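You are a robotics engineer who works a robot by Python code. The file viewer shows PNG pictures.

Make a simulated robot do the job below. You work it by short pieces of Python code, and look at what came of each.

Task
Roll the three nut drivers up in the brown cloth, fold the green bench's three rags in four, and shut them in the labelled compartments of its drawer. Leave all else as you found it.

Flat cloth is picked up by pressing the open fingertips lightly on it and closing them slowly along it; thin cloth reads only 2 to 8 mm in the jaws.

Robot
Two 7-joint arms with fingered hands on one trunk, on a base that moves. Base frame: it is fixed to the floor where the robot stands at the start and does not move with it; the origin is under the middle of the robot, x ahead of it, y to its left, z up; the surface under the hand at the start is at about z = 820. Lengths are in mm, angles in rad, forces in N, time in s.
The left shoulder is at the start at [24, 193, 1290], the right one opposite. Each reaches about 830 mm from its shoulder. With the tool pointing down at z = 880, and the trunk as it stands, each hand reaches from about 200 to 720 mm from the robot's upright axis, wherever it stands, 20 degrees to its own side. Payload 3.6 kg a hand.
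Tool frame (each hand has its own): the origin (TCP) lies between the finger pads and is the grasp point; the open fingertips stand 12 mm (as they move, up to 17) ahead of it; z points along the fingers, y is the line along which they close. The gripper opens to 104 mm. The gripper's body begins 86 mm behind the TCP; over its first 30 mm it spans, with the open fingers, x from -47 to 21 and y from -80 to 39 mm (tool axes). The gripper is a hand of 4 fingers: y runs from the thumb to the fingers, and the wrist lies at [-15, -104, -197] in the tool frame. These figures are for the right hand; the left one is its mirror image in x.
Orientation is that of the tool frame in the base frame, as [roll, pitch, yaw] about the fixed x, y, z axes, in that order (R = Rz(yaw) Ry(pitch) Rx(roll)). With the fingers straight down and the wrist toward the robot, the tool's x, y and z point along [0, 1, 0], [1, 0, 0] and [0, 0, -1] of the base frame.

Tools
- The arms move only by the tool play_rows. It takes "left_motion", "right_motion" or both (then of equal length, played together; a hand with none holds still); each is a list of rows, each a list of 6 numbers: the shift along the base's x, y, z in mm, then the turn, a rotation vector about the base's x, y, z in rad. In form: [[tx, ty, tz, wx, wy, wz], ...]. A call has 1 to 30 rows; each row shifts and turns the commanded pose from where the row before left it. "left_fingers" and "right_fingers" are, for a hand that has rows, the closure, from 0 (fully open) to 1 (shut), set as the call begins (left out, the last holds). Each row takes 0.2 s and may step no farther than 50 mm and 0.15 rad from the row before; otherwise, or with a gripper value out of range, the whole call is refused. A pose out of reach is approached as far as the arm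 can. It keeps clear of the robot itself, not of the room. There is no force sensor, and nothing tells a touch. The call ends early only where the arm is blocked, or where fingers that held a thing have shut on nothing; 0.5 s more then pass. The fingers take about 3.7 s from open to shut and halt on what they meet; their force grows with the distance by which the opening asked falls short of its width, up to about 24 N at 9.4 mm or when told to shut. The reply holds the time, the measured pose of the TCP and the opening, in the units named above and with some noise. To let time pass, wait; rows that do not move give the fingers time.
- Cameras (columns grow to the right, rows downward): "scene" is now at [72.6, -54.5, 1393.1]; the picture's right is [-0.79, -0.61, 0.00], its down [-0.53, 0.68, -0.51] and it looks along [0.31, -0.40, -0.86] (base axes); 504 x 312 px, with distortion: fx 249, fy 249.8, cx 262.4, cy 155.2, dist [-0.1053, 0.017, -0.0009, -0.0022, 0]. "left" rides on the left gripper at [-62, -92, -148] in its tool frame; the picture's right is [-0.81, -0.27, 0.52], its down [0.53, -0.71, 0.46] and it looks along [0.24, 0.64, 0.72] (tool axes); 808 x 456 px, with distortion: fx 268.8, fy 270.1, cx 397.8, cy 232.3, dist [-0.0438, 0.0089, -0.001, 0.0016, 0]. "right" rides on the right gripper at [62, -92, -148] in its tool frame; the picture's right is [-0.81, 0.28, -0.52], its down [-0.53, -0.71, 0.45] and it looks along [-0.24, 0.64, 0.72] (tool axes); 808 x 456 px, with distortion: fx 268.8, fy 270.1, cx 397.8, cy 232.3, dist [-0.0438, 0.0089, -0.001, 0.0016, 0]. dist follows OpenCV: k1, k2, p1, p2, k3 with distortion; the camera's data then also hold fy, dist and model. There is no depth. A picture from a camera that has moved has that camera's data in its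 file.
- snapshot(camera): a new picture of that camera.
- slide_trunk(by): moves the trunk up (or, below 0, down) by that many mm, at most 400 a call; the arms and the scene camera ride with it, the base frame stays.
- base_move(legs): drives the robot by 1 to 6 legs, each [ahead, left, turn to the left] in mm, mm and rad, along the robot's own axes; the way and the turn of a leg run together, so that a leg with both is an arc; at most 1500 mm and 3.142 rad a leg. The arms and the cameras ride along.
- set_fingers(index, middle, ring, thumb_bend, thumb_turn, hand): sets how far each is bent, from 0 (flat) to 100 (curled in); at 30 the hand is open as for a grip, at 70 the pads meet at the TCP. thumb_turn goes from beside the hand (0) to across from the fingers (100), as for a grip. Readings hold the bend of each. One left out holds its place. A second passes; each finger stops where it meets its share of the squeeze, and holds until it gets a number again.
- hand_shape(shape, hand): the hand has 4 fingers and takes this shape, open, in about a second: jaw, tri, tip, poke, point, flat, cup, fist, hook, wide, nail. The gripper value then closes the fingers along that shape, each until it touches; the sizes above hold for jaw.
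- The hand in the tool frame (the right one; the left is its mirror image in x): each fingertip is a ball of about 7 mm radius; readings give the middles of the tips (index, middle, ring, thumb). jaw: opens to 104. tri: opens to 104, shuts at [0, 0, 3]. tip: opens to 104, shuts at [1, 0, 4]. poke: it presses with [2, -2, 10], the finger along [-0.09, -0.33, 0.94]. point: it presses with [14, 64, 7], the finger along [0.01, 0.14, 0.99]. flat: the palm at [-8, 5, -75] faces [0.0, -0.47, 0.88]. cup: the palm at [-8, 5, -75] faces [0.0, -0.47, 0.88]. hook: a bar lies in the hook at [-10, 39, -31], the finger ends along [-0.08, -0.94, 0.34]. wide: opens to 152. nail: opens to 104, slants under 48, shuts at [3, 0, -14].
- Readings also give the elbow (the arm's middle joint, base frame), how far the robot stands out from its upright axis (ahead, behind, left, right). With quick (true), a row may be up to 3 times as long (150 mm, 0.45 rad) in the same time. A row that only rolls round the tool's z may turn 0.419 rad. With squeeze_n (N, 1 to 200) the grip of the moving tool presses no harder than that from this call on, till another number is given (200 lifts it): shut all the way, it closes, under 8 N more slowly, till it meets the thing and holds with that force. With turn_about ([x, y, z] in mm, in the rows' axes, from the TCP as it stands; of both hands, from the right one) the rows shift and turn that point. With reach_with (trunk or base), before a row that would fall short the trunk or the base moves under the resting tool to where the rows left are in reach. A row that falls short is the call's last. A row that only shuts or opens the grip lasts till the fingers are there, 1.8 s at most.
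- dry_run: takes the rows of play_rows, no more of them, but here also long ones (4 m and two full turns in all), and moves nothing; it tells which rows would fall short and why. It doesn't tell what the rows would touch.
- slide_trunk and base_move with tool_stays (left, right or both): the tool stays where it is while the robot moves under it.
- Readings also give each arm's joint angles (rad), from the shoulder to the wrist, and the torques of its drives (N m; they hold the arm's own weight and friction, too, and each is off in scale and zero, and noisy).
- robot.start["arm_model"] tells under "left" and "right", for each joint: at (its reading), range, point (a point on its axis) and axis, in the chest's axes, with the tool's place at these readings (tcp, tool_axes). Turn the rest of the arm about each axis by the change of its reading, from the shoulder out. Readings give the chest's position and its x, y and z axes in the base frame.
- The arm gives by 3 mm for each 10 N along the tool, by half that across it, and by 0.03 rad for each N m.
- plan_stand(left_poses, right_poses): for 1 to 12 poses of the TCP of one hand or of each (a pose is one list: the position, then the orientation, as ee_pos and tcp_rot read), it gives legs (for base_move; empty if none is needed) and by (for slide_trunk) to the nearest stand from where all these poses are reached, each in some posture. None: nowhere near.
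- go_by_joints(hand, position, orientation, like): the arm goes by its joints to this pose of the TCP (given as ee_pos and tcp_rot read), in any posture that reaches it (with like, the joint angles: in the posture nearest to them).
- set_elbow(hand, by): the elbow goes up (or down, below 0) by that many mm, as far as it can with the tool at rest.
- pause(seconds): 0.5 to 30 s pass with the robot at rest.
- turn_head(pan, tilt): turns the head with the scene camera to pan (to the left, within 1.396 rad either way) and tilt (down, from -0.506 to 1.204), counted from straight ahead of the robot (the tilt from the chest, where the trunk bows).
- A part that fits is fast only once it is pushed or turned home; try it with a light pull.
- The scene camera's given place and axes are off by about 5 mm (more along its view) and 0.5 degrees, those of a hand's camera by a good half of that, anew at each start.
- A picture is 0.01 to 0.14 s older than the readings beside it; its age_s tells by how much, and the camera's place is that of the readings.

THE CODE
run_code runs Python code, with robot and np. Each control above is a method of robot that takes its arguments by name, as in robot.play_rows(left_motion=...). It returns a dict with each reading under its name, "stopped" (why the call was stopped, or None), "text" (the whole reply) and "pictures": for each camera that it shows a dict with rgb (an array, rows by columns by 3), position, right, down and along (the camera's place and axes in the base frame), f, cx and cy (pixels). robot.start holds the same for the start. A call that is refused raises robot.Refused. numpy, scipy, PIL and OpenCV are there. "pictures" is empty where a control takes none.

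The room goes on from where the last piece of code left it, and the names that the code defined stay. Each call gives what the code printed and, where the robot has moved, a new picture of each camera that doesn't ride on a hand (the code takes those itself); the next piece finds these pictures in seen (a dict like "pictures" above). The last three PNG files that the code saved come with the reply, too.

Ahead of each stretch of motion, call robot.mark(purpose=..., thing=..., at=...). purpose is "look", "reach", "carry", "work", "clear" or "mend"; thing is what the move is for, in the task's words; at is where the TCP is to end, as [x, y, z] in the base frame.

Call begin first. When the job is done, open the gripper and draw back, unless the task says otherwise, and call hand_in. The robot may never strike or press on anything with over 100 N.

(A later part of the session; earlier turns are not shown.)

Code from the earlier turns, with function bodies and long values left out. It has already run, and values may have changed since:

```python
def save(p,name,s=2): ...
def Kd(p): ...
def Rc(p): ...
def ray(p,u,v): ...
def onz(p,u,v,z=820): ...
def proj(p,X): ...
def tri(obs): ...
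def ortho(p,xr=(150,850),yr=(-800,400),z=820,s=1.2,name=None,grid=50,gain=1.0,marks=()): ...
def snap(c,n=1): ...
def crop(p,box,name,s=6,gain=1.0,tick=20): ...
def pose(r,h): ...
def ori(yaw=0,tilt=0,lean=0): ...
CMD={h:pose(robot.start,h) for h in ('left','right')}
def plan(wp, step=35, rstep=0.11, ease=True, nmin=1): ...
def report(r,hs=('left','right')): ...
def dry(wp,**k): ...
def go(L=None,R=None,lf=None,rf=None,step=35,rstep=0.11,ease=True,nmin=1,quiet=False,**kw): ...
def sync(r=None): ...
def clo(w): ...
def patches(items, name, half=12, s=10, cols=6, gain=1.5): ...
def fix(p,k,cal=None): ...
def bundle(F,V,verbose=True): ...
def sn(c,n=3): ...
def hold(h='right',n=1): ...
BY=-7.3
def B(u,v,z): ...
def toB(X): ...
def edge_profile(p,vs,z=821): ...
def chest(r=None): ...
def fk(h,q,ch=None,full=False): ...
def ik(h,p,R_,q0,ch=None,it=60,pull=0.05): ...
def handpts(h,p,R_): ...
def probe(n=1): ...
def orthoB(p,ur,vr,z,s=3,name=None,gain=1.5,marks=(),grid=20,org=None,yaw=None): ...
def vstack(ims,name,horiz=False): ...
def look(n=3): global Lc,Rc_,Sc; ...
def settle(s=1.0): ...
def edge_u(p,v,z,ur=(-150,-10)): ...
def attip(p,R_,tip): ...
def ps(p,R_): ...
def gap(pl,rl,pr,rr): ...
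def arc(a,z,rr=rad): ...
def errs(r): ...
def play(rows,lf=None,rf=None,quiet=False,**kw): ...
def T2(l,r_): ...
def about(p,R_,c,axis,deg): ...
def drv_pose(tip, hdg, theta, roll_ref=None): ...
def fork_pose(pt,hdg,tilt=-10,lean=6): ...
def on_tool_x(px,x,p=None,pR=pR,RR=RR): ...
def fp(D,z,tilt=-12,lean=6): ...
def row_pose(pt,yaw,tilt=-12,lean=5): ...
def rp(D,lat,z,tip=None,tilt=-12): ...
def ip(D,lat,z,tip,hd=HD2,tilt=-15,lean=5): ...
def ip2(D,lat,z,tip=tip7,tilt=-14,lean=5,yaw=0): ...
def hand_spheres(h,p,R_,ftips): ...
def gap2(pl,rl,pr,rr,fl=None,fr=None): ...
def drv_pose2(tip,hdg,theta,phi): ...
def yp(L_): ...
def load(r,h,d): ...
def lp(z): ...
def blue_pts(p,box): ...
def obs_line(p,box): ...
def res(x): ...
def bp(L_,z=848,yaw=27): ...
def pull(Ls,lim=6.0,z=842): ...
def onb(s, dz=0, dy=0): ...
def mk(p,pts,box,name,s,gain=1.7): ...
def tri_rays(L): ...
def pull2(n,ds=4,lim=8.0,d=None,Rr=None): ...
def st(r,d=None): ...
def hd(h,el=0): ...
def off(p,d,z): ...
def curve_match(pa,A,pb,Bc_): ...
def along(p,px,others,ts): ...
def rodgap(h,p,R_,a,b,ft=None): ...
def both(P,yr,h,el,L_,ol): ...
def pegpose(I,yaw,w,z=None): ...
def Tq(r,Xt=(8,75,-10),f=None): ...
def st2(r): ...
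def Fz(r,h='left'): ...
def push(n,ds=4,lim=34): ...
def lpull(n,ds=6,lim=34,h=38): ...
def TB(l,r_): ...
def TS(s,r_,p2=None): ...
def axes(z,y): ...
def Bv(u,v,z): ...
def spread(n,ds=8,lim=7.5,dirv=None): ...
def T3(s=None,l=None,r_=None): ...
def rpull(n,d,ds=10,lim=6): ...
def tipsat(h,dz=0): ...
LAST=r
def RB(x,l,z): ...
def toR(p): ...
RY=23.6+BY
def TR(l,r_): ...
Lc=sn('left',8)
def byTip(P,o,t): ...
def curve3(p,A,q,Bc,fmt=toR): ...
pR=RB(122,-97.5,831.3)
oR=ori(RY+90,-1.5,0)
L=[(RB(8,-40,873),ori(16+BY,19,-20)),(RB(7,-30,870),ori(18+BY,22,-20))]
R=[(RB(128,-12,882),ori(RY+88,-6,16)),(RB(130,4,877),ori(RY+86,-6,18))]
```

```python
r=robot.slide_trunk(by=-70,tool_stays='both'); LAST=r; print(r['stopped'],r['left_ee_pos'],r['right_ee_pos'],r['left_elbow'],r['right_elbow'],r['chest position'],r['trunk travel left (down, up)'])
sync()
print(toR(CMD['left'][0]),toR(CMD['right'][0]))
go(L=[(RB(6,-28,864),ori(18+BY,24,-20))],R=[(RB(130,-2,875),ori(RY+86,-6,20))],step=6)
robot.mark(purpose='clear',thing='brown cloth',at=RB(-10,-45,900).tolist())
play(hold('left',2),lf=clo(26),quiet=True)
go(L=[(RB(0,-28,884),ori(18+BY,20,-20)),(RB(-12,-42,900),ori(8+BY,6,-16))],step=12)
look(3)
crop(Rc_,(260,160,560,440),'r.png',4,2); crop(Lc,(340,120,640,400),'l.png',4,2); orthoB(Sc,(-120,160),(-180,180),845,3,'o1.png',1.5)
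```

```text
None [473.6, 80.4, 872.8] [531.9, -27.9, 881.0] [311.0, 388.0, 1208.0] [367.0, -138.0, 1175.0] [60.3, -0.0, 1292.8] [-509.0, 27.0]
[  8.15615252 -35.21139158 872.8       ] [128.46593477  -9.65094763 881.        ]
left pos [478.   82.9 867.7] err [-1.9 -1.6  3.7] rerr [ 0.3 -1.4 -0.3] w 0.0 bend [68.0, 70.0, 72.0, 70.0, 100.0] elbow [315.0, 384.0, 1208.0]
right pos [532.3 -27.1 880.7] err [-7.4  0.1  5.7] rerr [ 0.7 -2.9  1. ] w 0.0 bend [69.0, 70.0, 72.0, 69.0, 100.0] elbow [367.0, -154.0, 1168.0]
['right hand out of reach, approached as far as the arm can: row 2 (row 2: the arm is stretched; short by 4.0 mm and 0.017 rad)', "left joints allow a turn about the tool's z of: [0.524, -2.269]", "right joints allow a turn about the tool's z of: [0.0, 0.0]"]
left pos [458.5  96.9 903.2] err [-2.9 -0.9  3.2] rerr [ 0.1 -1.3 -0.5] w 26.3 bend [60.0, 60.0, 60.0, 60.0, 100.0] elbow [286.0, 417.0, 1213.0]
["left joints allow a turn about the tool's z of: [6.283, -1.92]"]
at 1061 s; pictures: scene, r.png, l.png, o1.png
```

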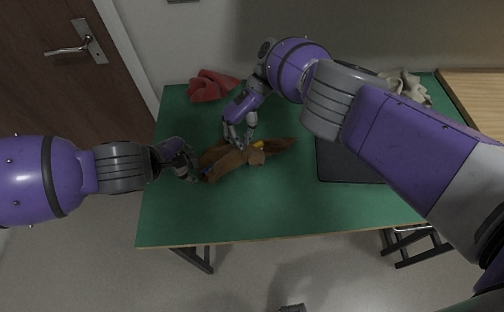

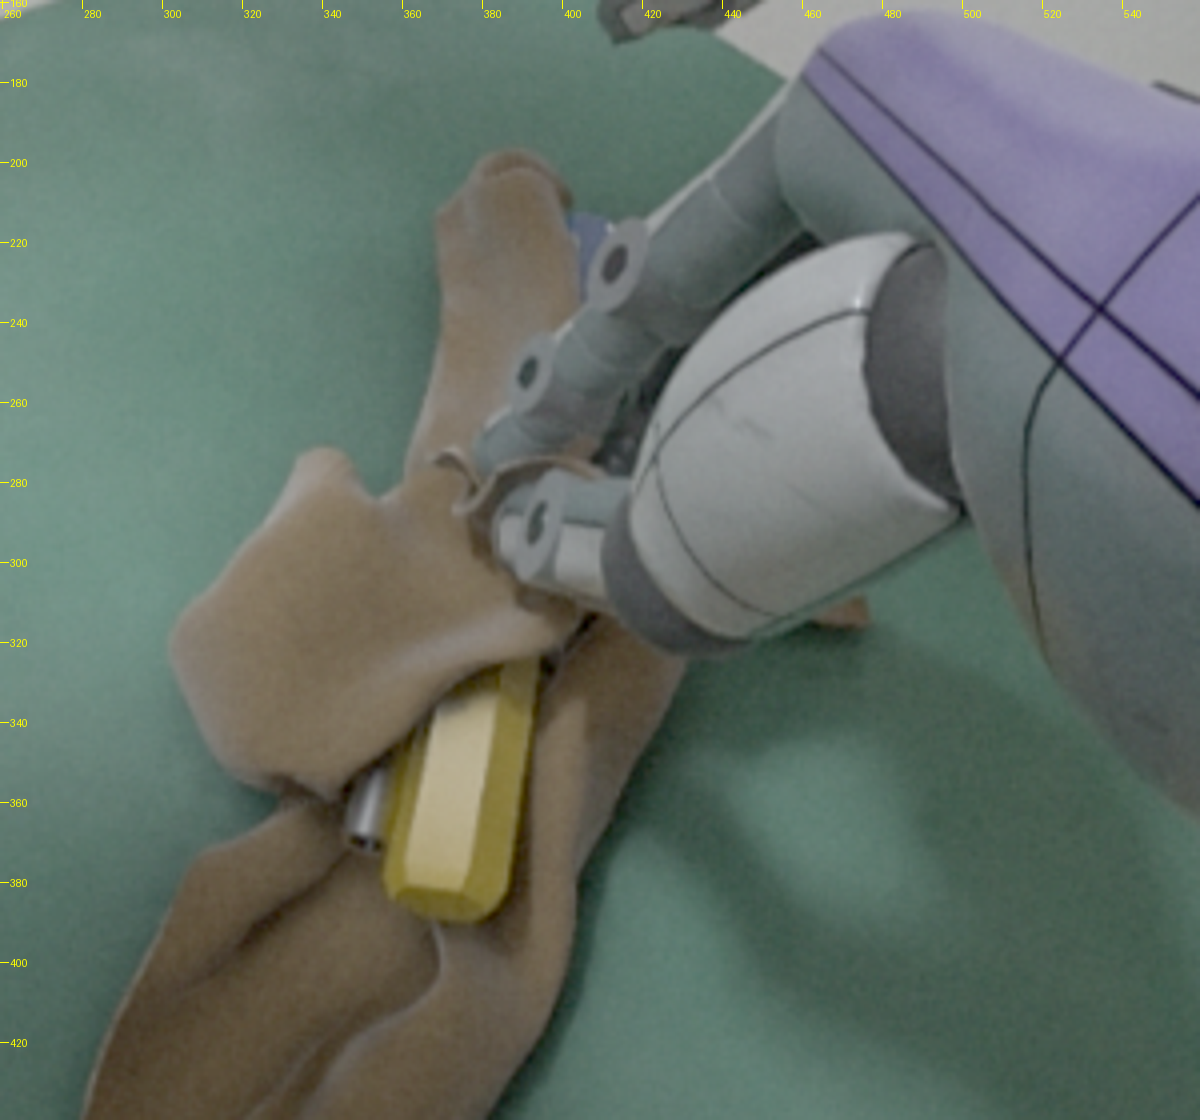

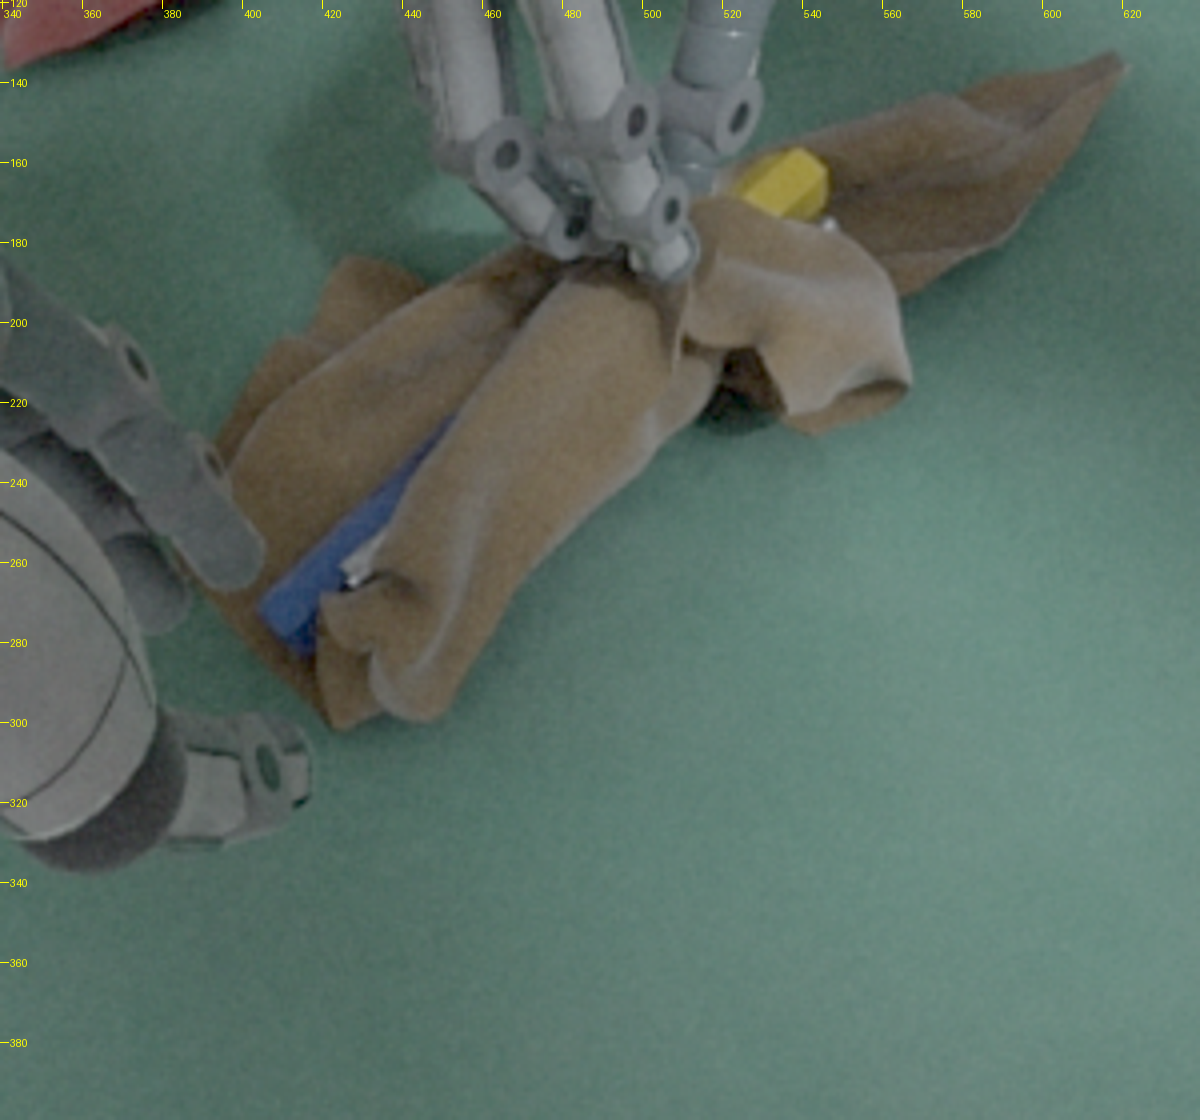

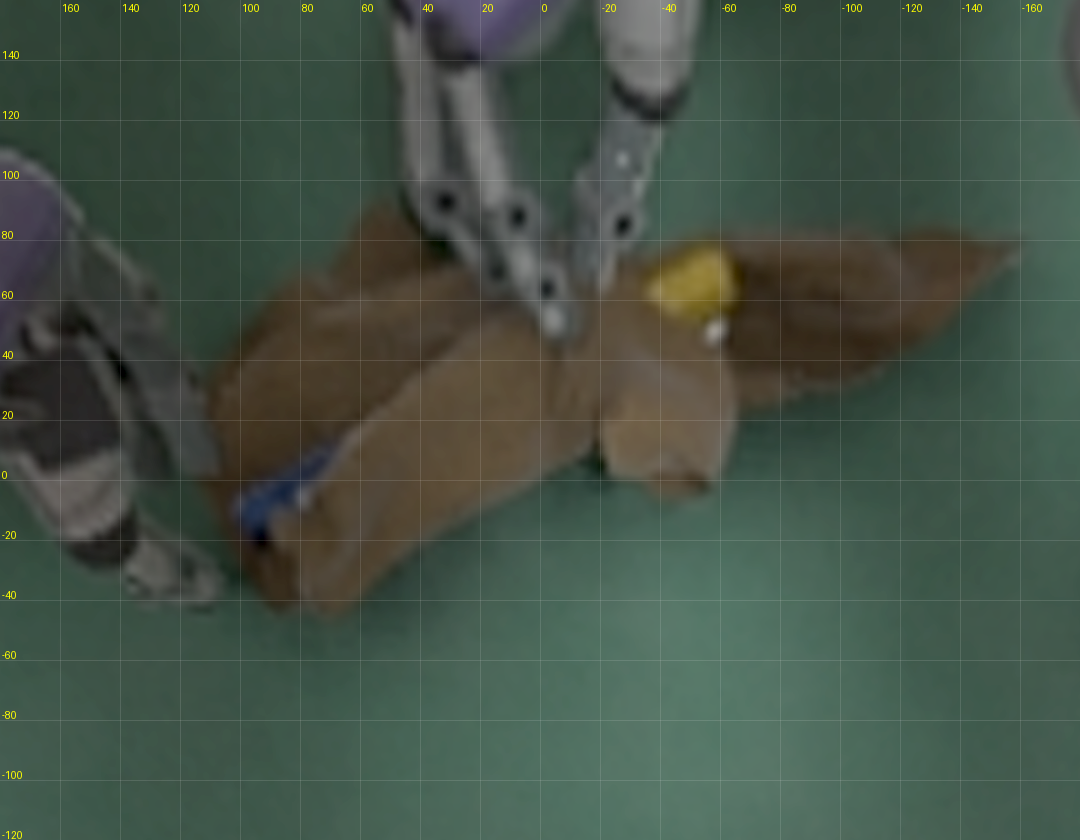

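```python
sync()
Lc=sn('left',6); Rc_=sn('right',6)
crop(Lc,(390,220,510,320),'l.png',9,2.2,tick=10); crop(Rc_,(340,180,440,290),'r.png',9,2.2,tick=10)
print(toR(Lc['position']),toR(Rc_['position']),toR(Sc['position']))
print(TR((444,299),(370,211)),TR((434,292),(387,198)),TR((407,273),(408,215)))
```

```text
[ -12.73128736 -129.40467978 1072.09012442] [ 239.56600798  -31.59128608 1031.14465096] [   6.82217295 -365.59097184 1397.41100941]
(array([ 17.3, -53.9, 832.9]), array([0.7, 0.7])) (array([ 11.2, -45. , 850.9]), array([3.8, 3.8])) (array([  5.5, -12.6, 836.3]), array([0.7, 0.7]))
at 1061 s; pictures: l.png, r.png
```

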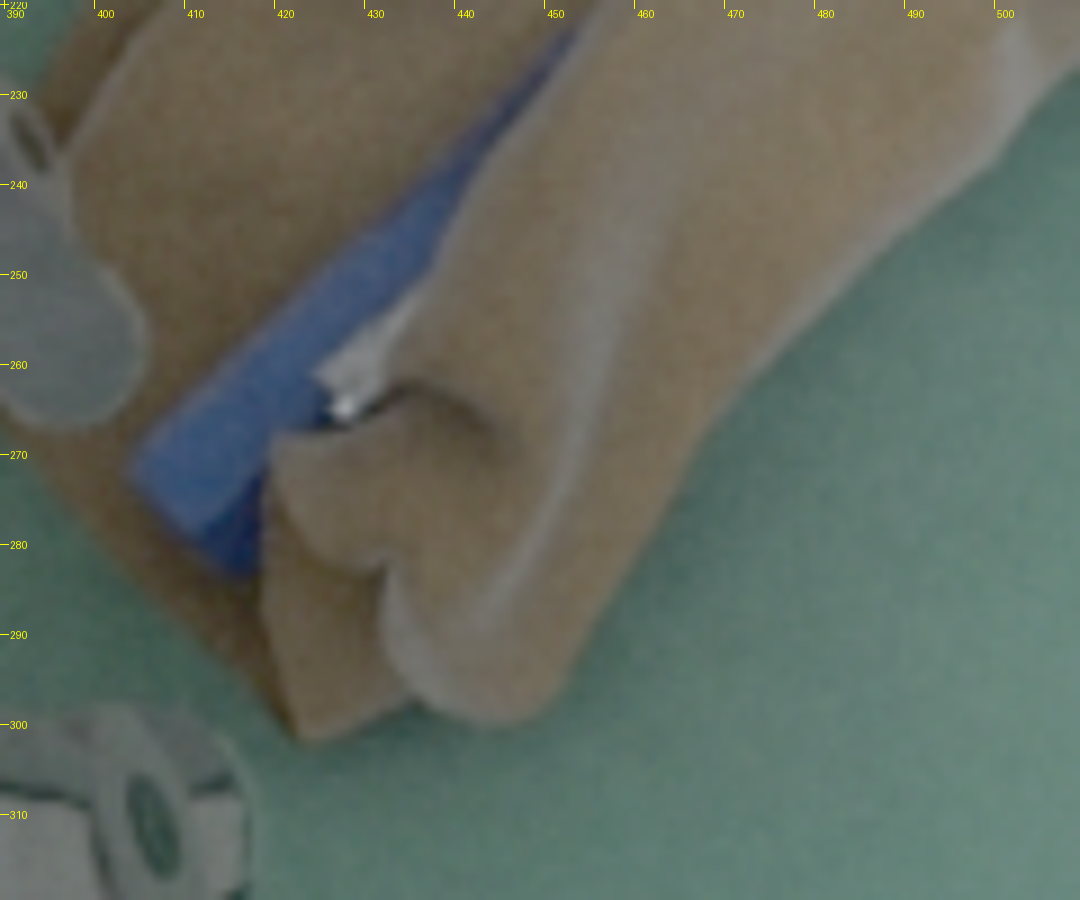

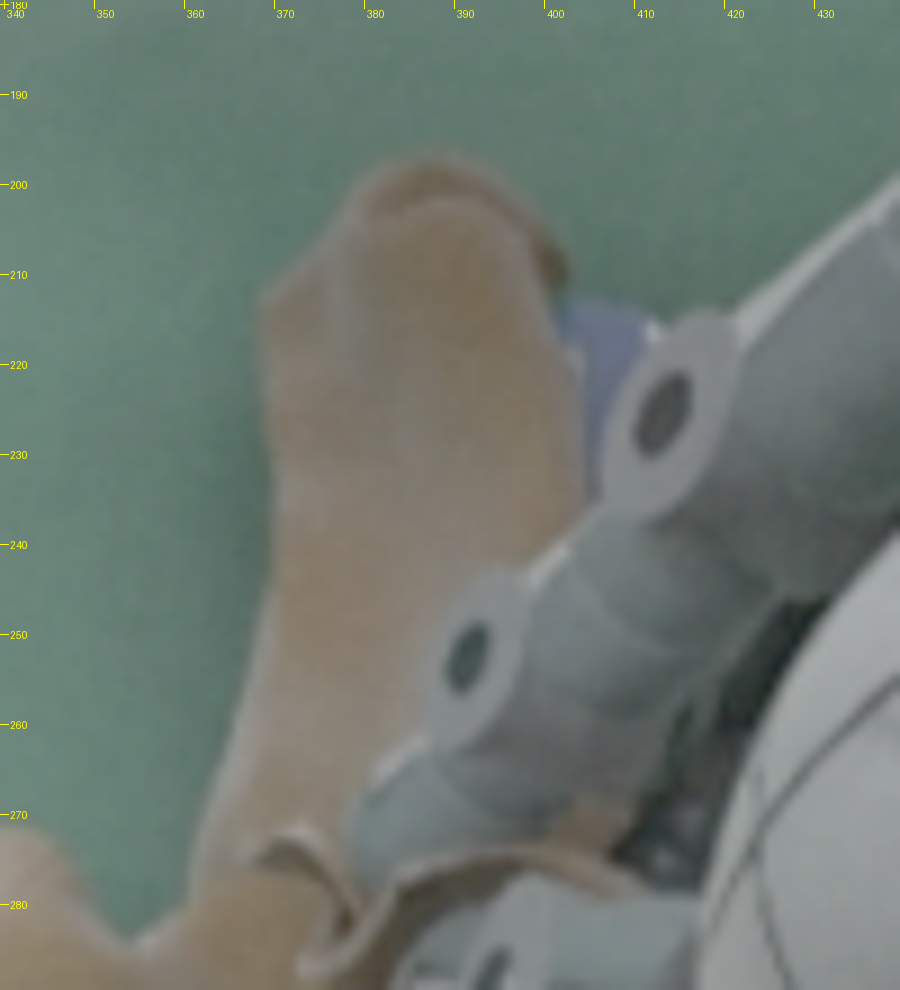

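```python
print(toR(onz(Lc,427,264,846)).round(1))
oT=ori(RY-4,-25,-6); tt=np.array([-0.3,-41.5,2.3])
def thumb(x,l,z,o=None): o=o or oT; return (byTip(RB(x,l,z),o,tt),o)
A=[thumb(25,-76,875),thumb(38,-72,850),thumb(38,-70,830),thumb(38,-59,829)]
Bw=[thumb(38,-56,838),thumb(38,-50,850),thumb(38,-38,858),thumb(36,-22,861),thumb(34,-5,858),thumb(32,12,853),thumb(30,26,852)]
print([gap2(*w,*CMD['right'])[0] for w in A+Bw])
dry({'left':A+Bw})
robot.mark(purpose='reach',thing='brown cloth',at=A[-1][0].tolist())
go(L=A,lf=clo(70),step=[16,14,8,5])
print([toR(t).round() for t in tipsat('left')])
look(3)
crop(Rc_,(300,140,500,320),'r.png',6,2); crop(Lc,(340,180,600,400),'l.png',5,2)
```

```text
[ 24.3 -21.7 846. ]
[np.float64(63.4), np.float64(50.7), np.float64(52.1), np.float64(51.0), np.float64(49.2), np.float64(48.6), np.float64(46.8), np.float64(47.6), np.float64(49.4), np.float64(50.7), np.float64(54.8)]
dry 12 every row is in reach
left fingertips at the last pose, as now bent (base frame): [[594.0, 83.0, 877.0], [591.0, 99.0, 876.0], [587.0, 116.0, 878.0], [556.0, 81.0, 860.0]]
left pos [493.   52.  850.3] err [-1.8 -1.4  1.7] rerr [-0.1  0.6 -0. ] w 71.4 bend [43.0, 43.0, 43.0, 42.0, 99.0] elbow [317.0, 307.0, 1117.0]
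["left joints allow a turn about the tool's z of: [6.109, -1.396]"]
[array([ 49.,  16., 862.]), array([ 32.,  18., 862.]), array([ 15.,  19., 864.]), array([ 38., -61., 827.])]
at 1064 s; pictures: scene, r.png, l.png
```

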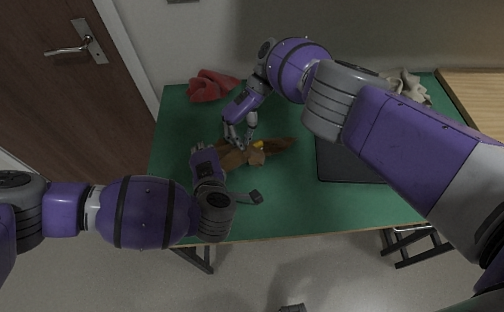

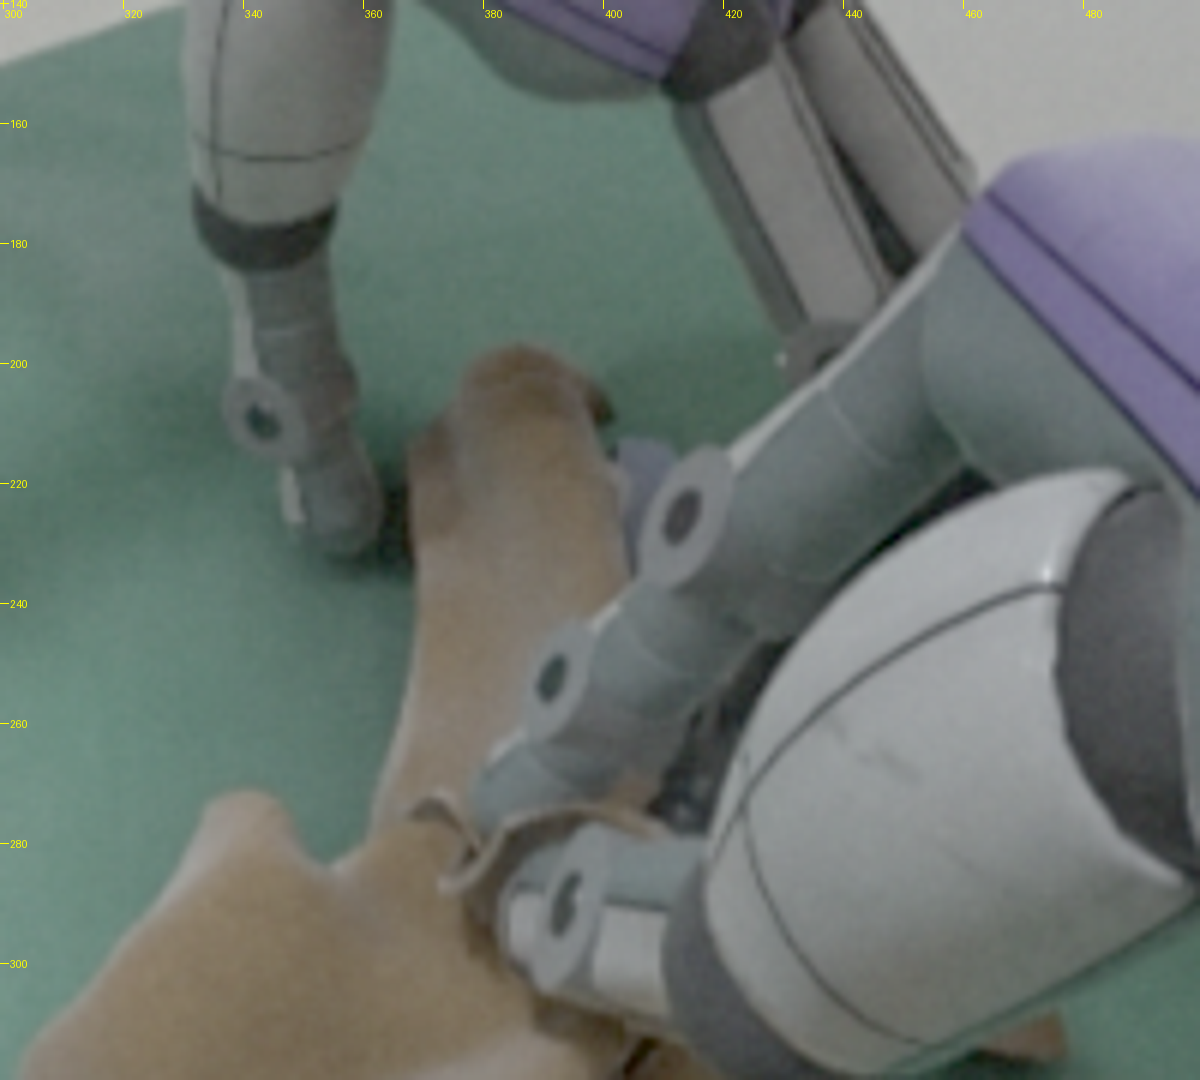

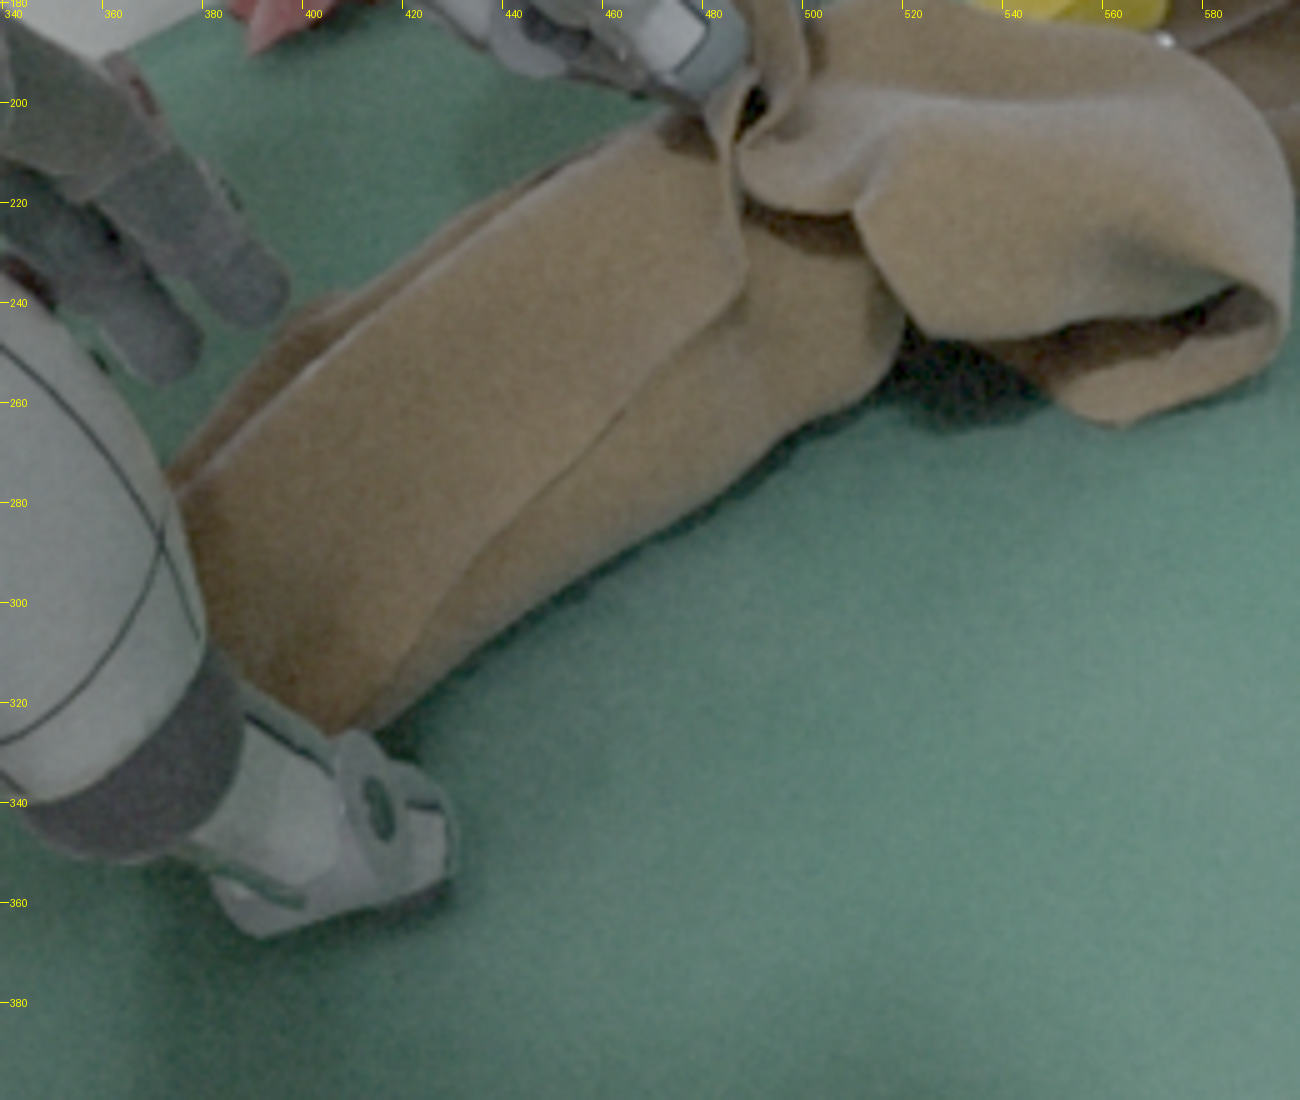

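```python
CMD['left']=pose(LAST,'left'); tt=np.array(LAST['left_fingertips'][3])
Bw=[thumb(40,-56.5,829.5),thumb(41,-55.5,836),thumb(42,-52,845),thumb(43,-44,853),thumb(44,-33,857),thumb(44,-20,859)]
robot.mark(purpose='work',thing='brown cloth',at=thumb(36,20,853)[0].tolist())
go(L=Bw,step=6)
look(2)
crop(Rc_,(300,140,500,320),'r.png',6,2); crop(Lc,(340,180,600,400),'l.png',5,2)
```

```text
left pos [537.7  60.3 878.5] err [ 2.1  1.4 -1.7] rerr [ 0.1 -0.4 -0. ] w 71.4 bend [43.0, 43.0, 43.0, 42.0, 99.0] elbow [328.0, 314.0, 1139.0]
["left joints allow a turn about the tool's z of: [6.109, -1.571]"]
at 1068 s; pictures: scene, r.png, l.png
```

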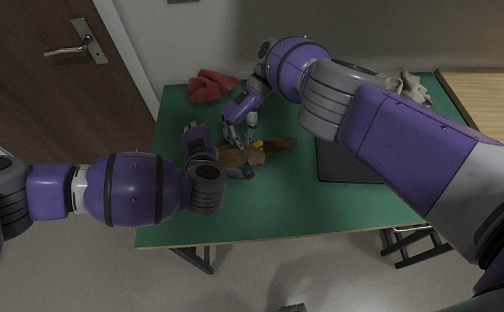

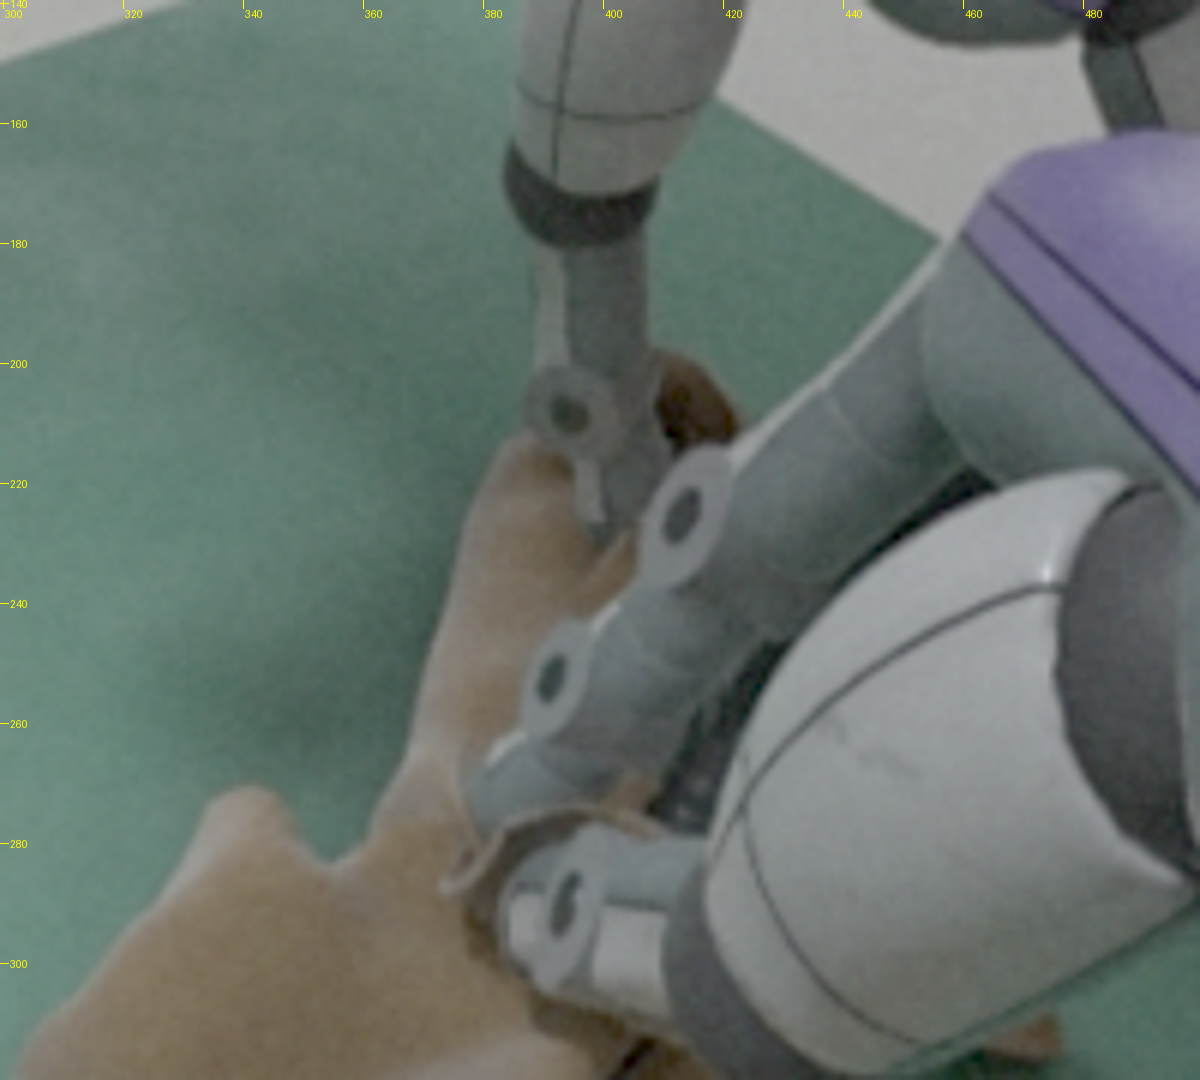

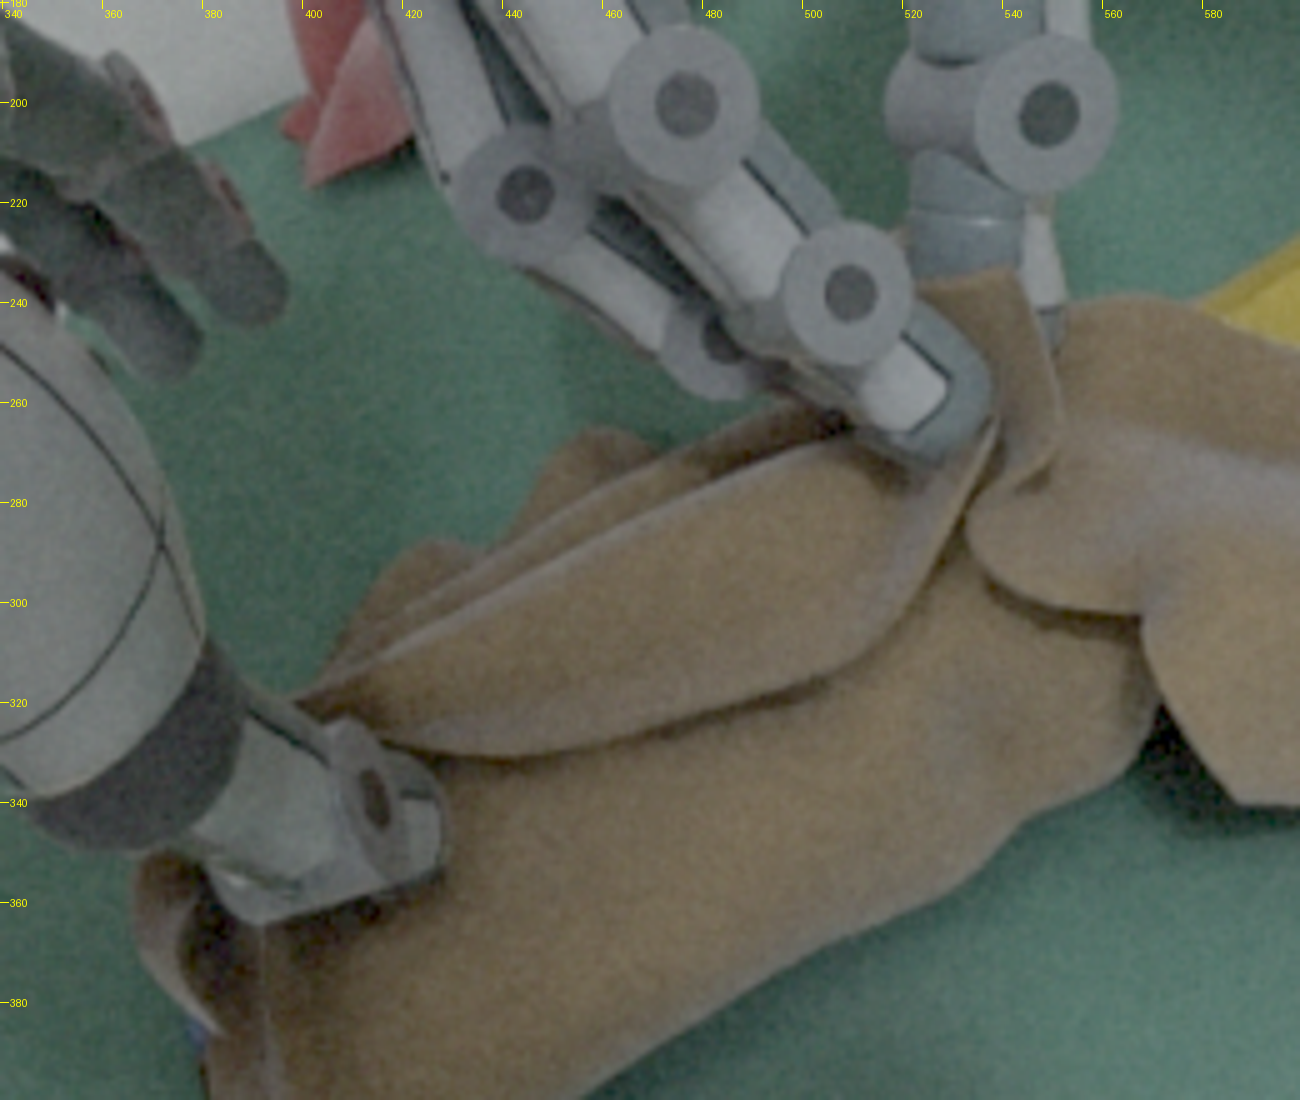

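```python
CMD['left']=pose(LAST,'left')
go(L=[thumb(42,-4,857),thumb(38,11,852),thumb(36,24,849)],step=6)
look(2)
crop(Rc_,(340,140,560,340),'r.png',5,2); crop(Lc,(340,200,640,456),'l.png',4,2)
```

```text
left pos [575.1  79.5 870.8] err [-0.5  0.5  0.6] rerr [ 0.2 -0.   0. ] w 71.4 bend [43.0, 43.0, 43.0, 42.0, 99.0] elbow [331.0, 318.0, 1148.0]
["left joints allow a turn about the tool's z of: [6.109, -2.618]"]
at 1070 s; pictures: scene, r.png, l.png
```

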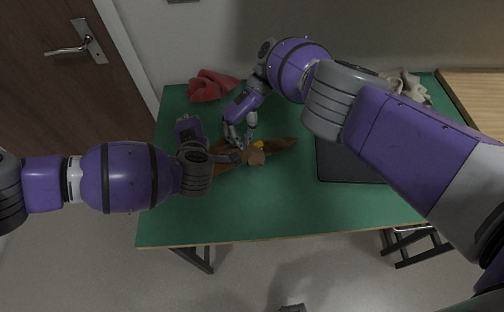

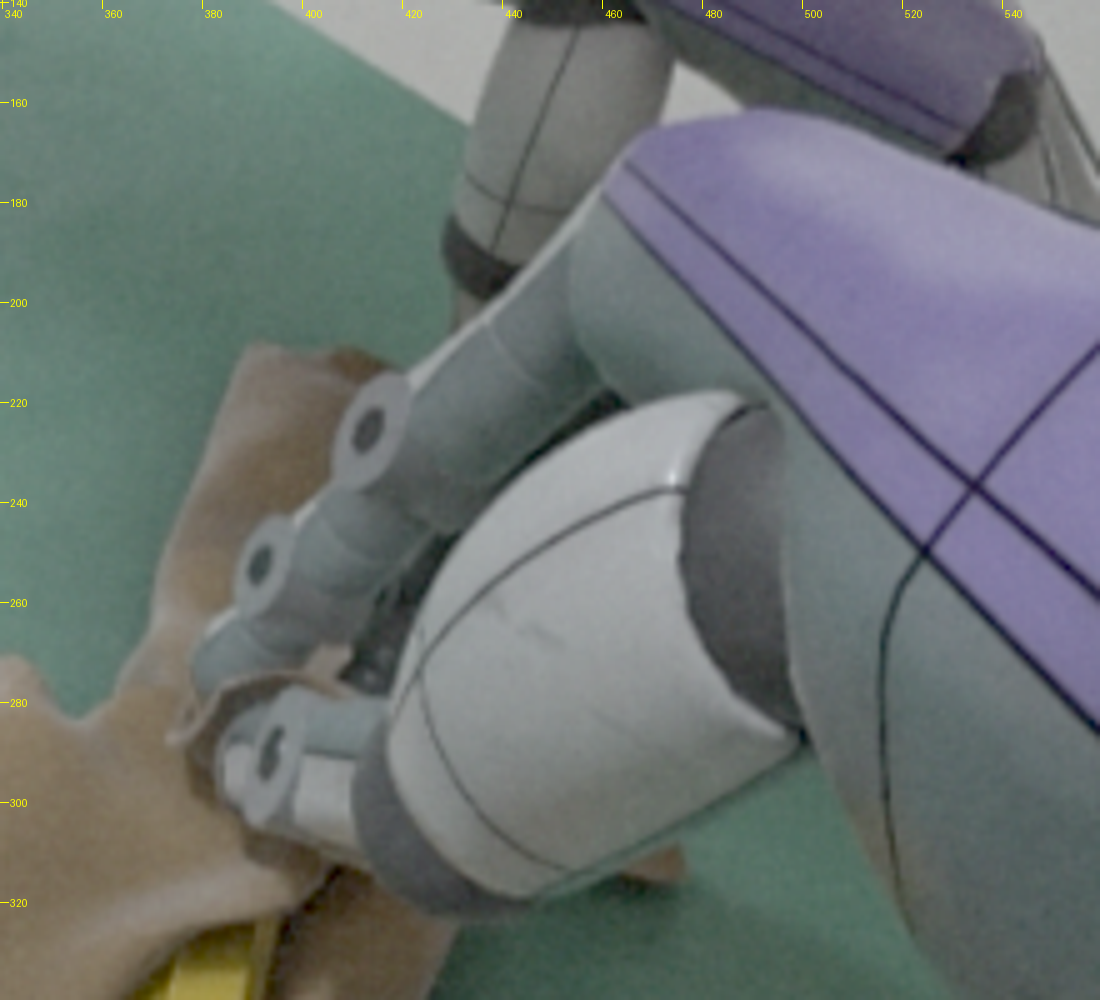

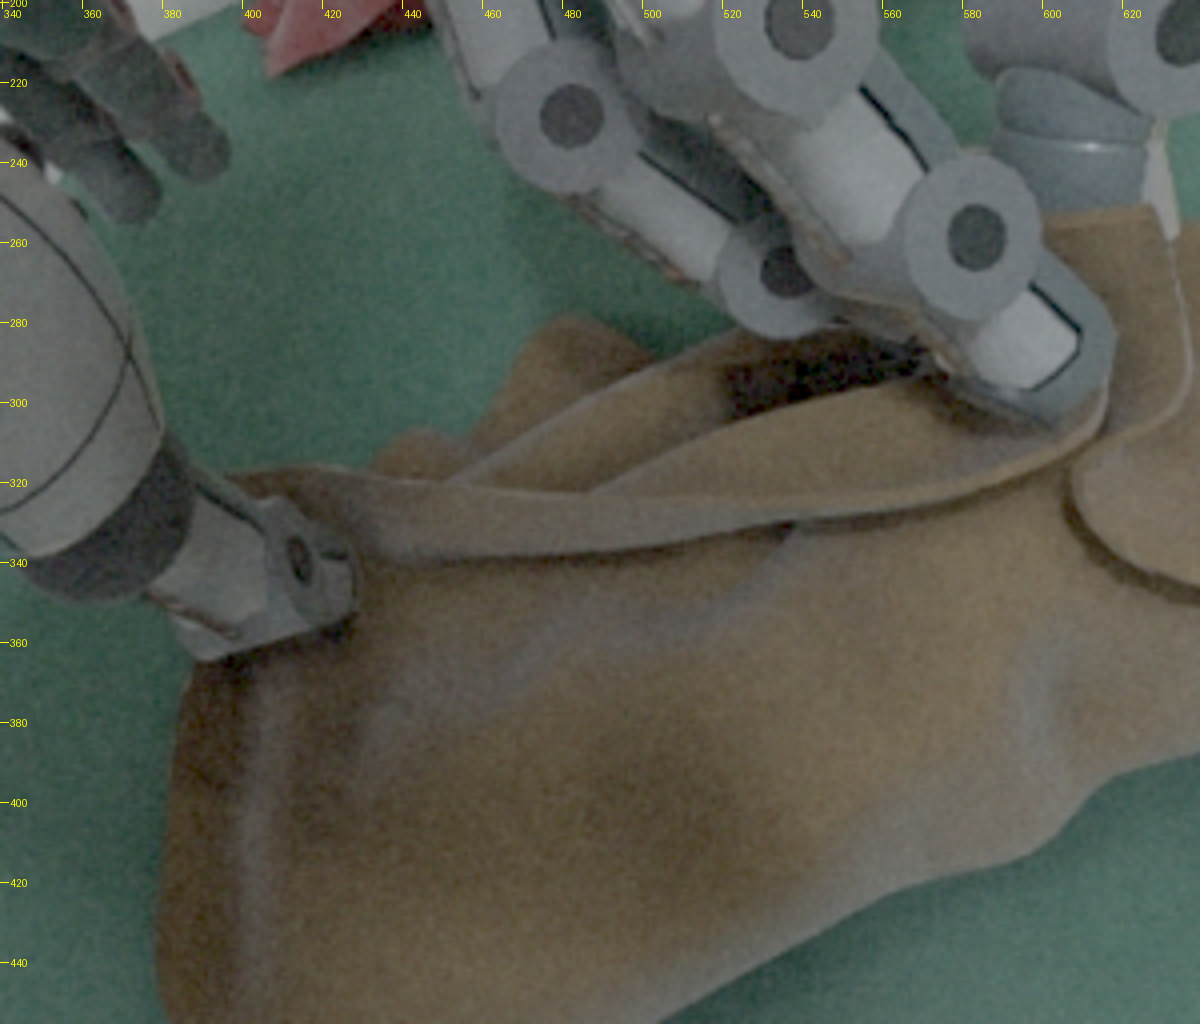

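```python
robot.mark(purpose='clear',thing='brown cloth',at=RB(200,-60,915).tolist())
play(hold('right',2),rf=clo(34),quiet=True)
p,o=CMD['right']
go(R=[(p+[-3,0,18],ori(RY+84,-6,15)),(RB(185,-45,915),ori(RY+55,-12,10)),(RB(225,-75,912),ori(RY+30,-20,10))],step=[10,25,25],rstep=0.12)
look(2)
crop(Lc,(340,200,808,456),'l.png',3,2); crop(Rc_,(160,100,500,360),'r.png',4,2)
```

```text
right pos [ 496.5 -139.1  911.9] err [ 0.2 -0.2 -0.1] rerr [-0.  -0.3  0. ] w 34.7 bend [57.0, 57.0, 57.0, 57.0, 100.0] elbow [189.0, -447.0, 1140.0]
["right joints allow a turn about the tool's z of: [0.0, -2.793]"]
at 1074 s; pictures: scene, l.png, r.png
```

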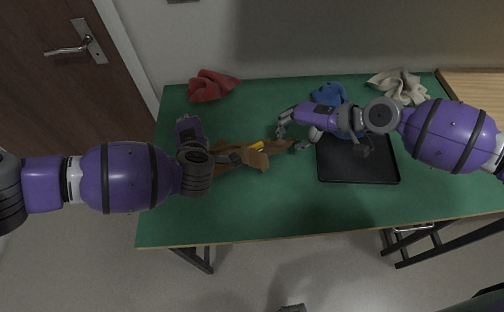

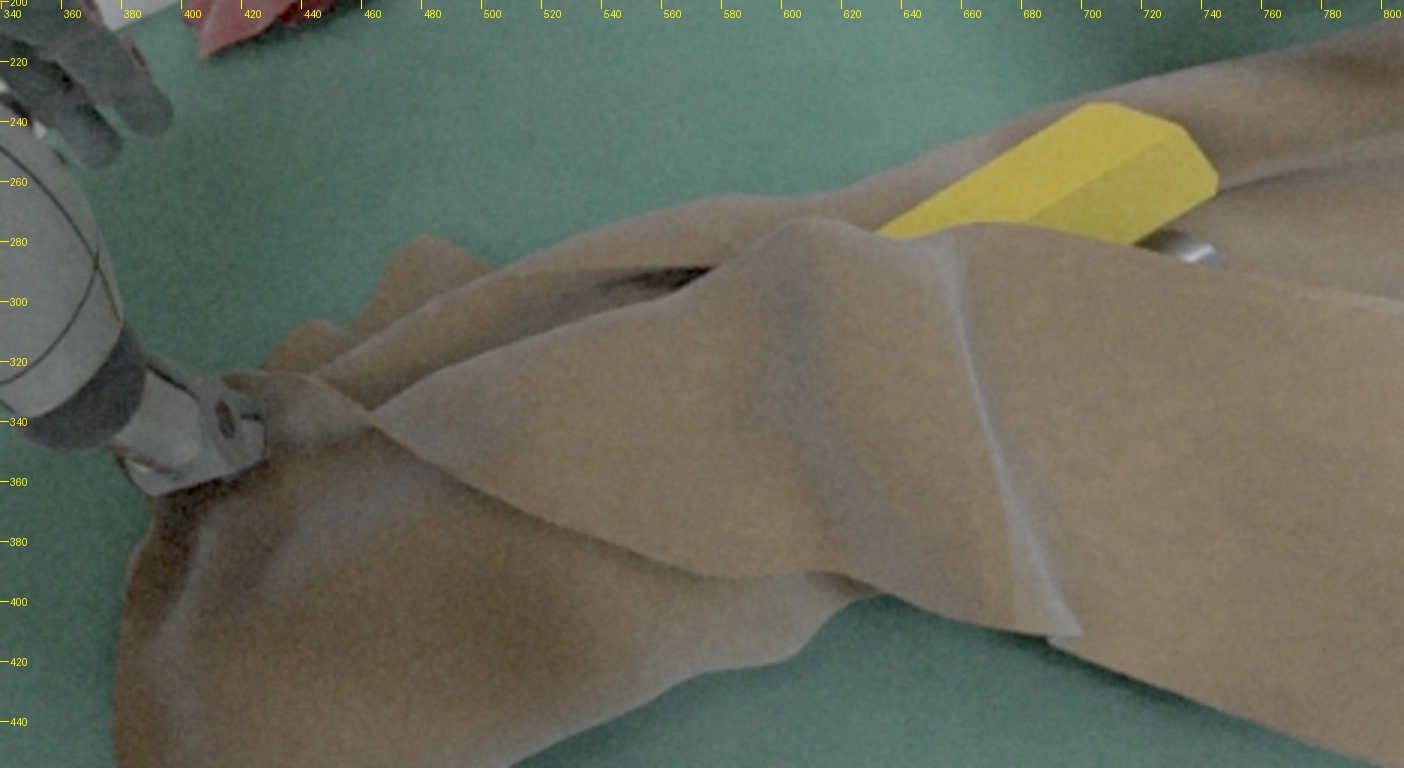

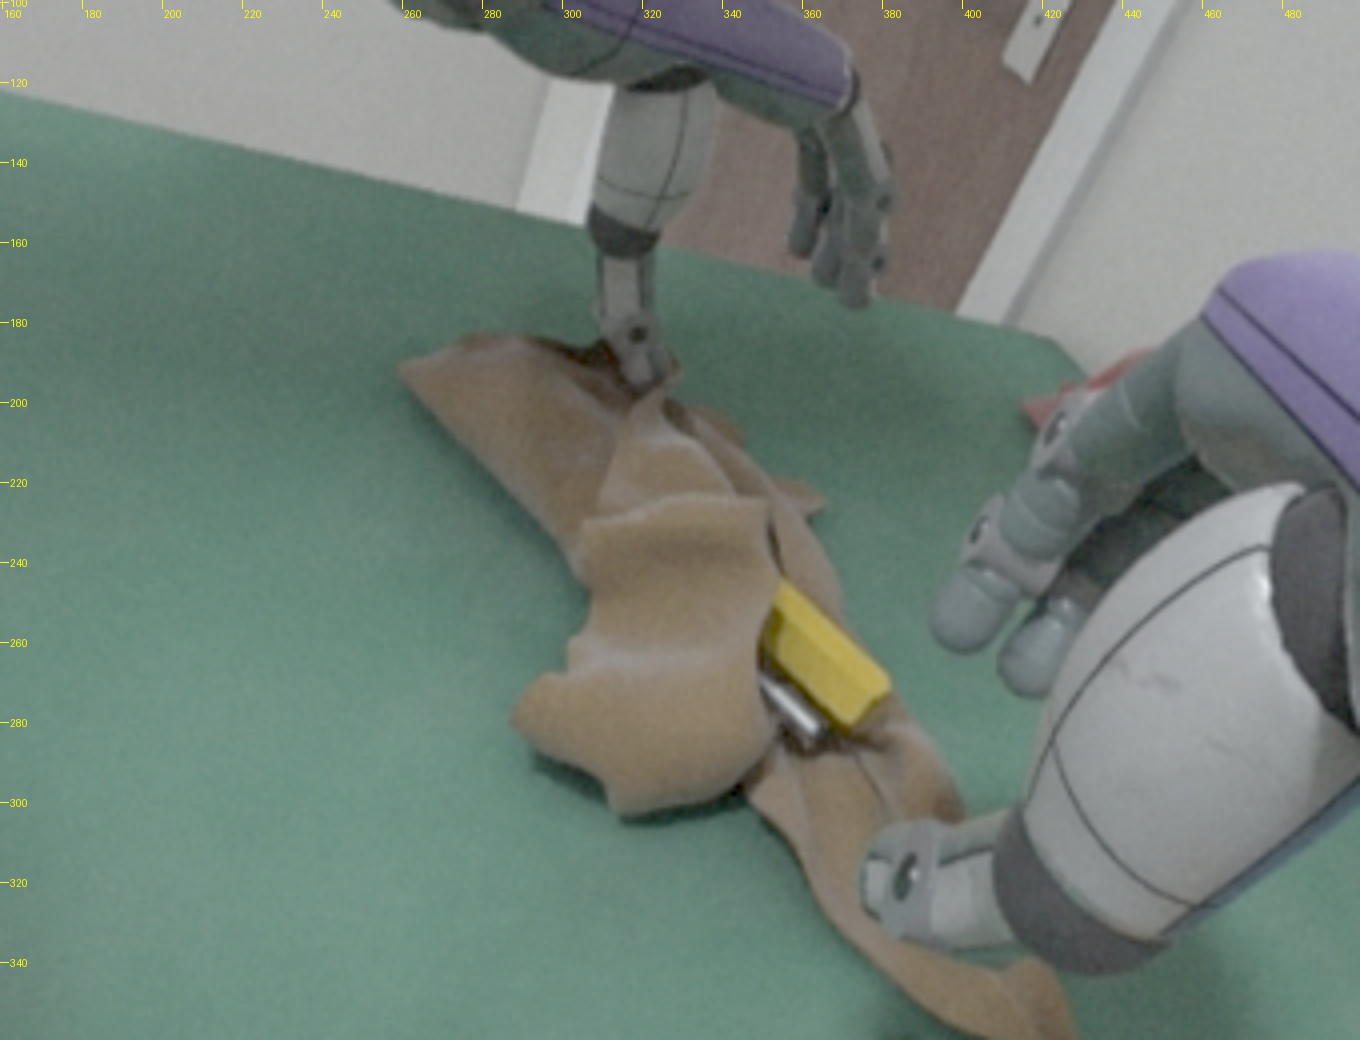

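```python
print(TR((698,411),(302,260)),TR((612,391),(306,230)),TR((660,280),(346,263)),TR((610,273),(349,224)))
print('yel butt',TR((724,250),(376,275)),'red tip',TR((742,283),(362,283)))
for px in ((288,278),(313,303),(340,298),(294,268)):
    print(px,[toR(onz(Rc_,*px,z)).round() for z in (825,845)])
orthoB(Sc,(-120,160),(-180,180),845,3,'o1.png',1.5,marks=[RB(x,l,845) for x in (100,150,200) for l in (0,-50,-100)])
```

```text
(array([123.2, -54.6, 831.1]), array([5., 5.])) (array([102.2, -44.2, 851. ]), array([2.7, 2.7])) (array([151.4, -18.6, 843.2]), array([8.4, 8.4])) (array([128.6, -18. , 874.2]), array([0.9, 0.9]))
yel butt (array([182.2, -13.7, 846.7]), array([0.4, 0.4])) red tip (array([177.9, -23.8, 835.7]), array([1.5, 1.5]))
(288, 278) [array([133., -82., 825.]), array([146., -95., 845.])]
(313, 303) [array([168., -78., 825.]), array([178., -92., 845.])]
(340, 298) [array([176., -51., 825.]), array([185., -68., 845.])]
(294, 268) [array([125., -69., 825.]), array([139., -84., 845.])]
at 1074 s; pictures: o1.png
```

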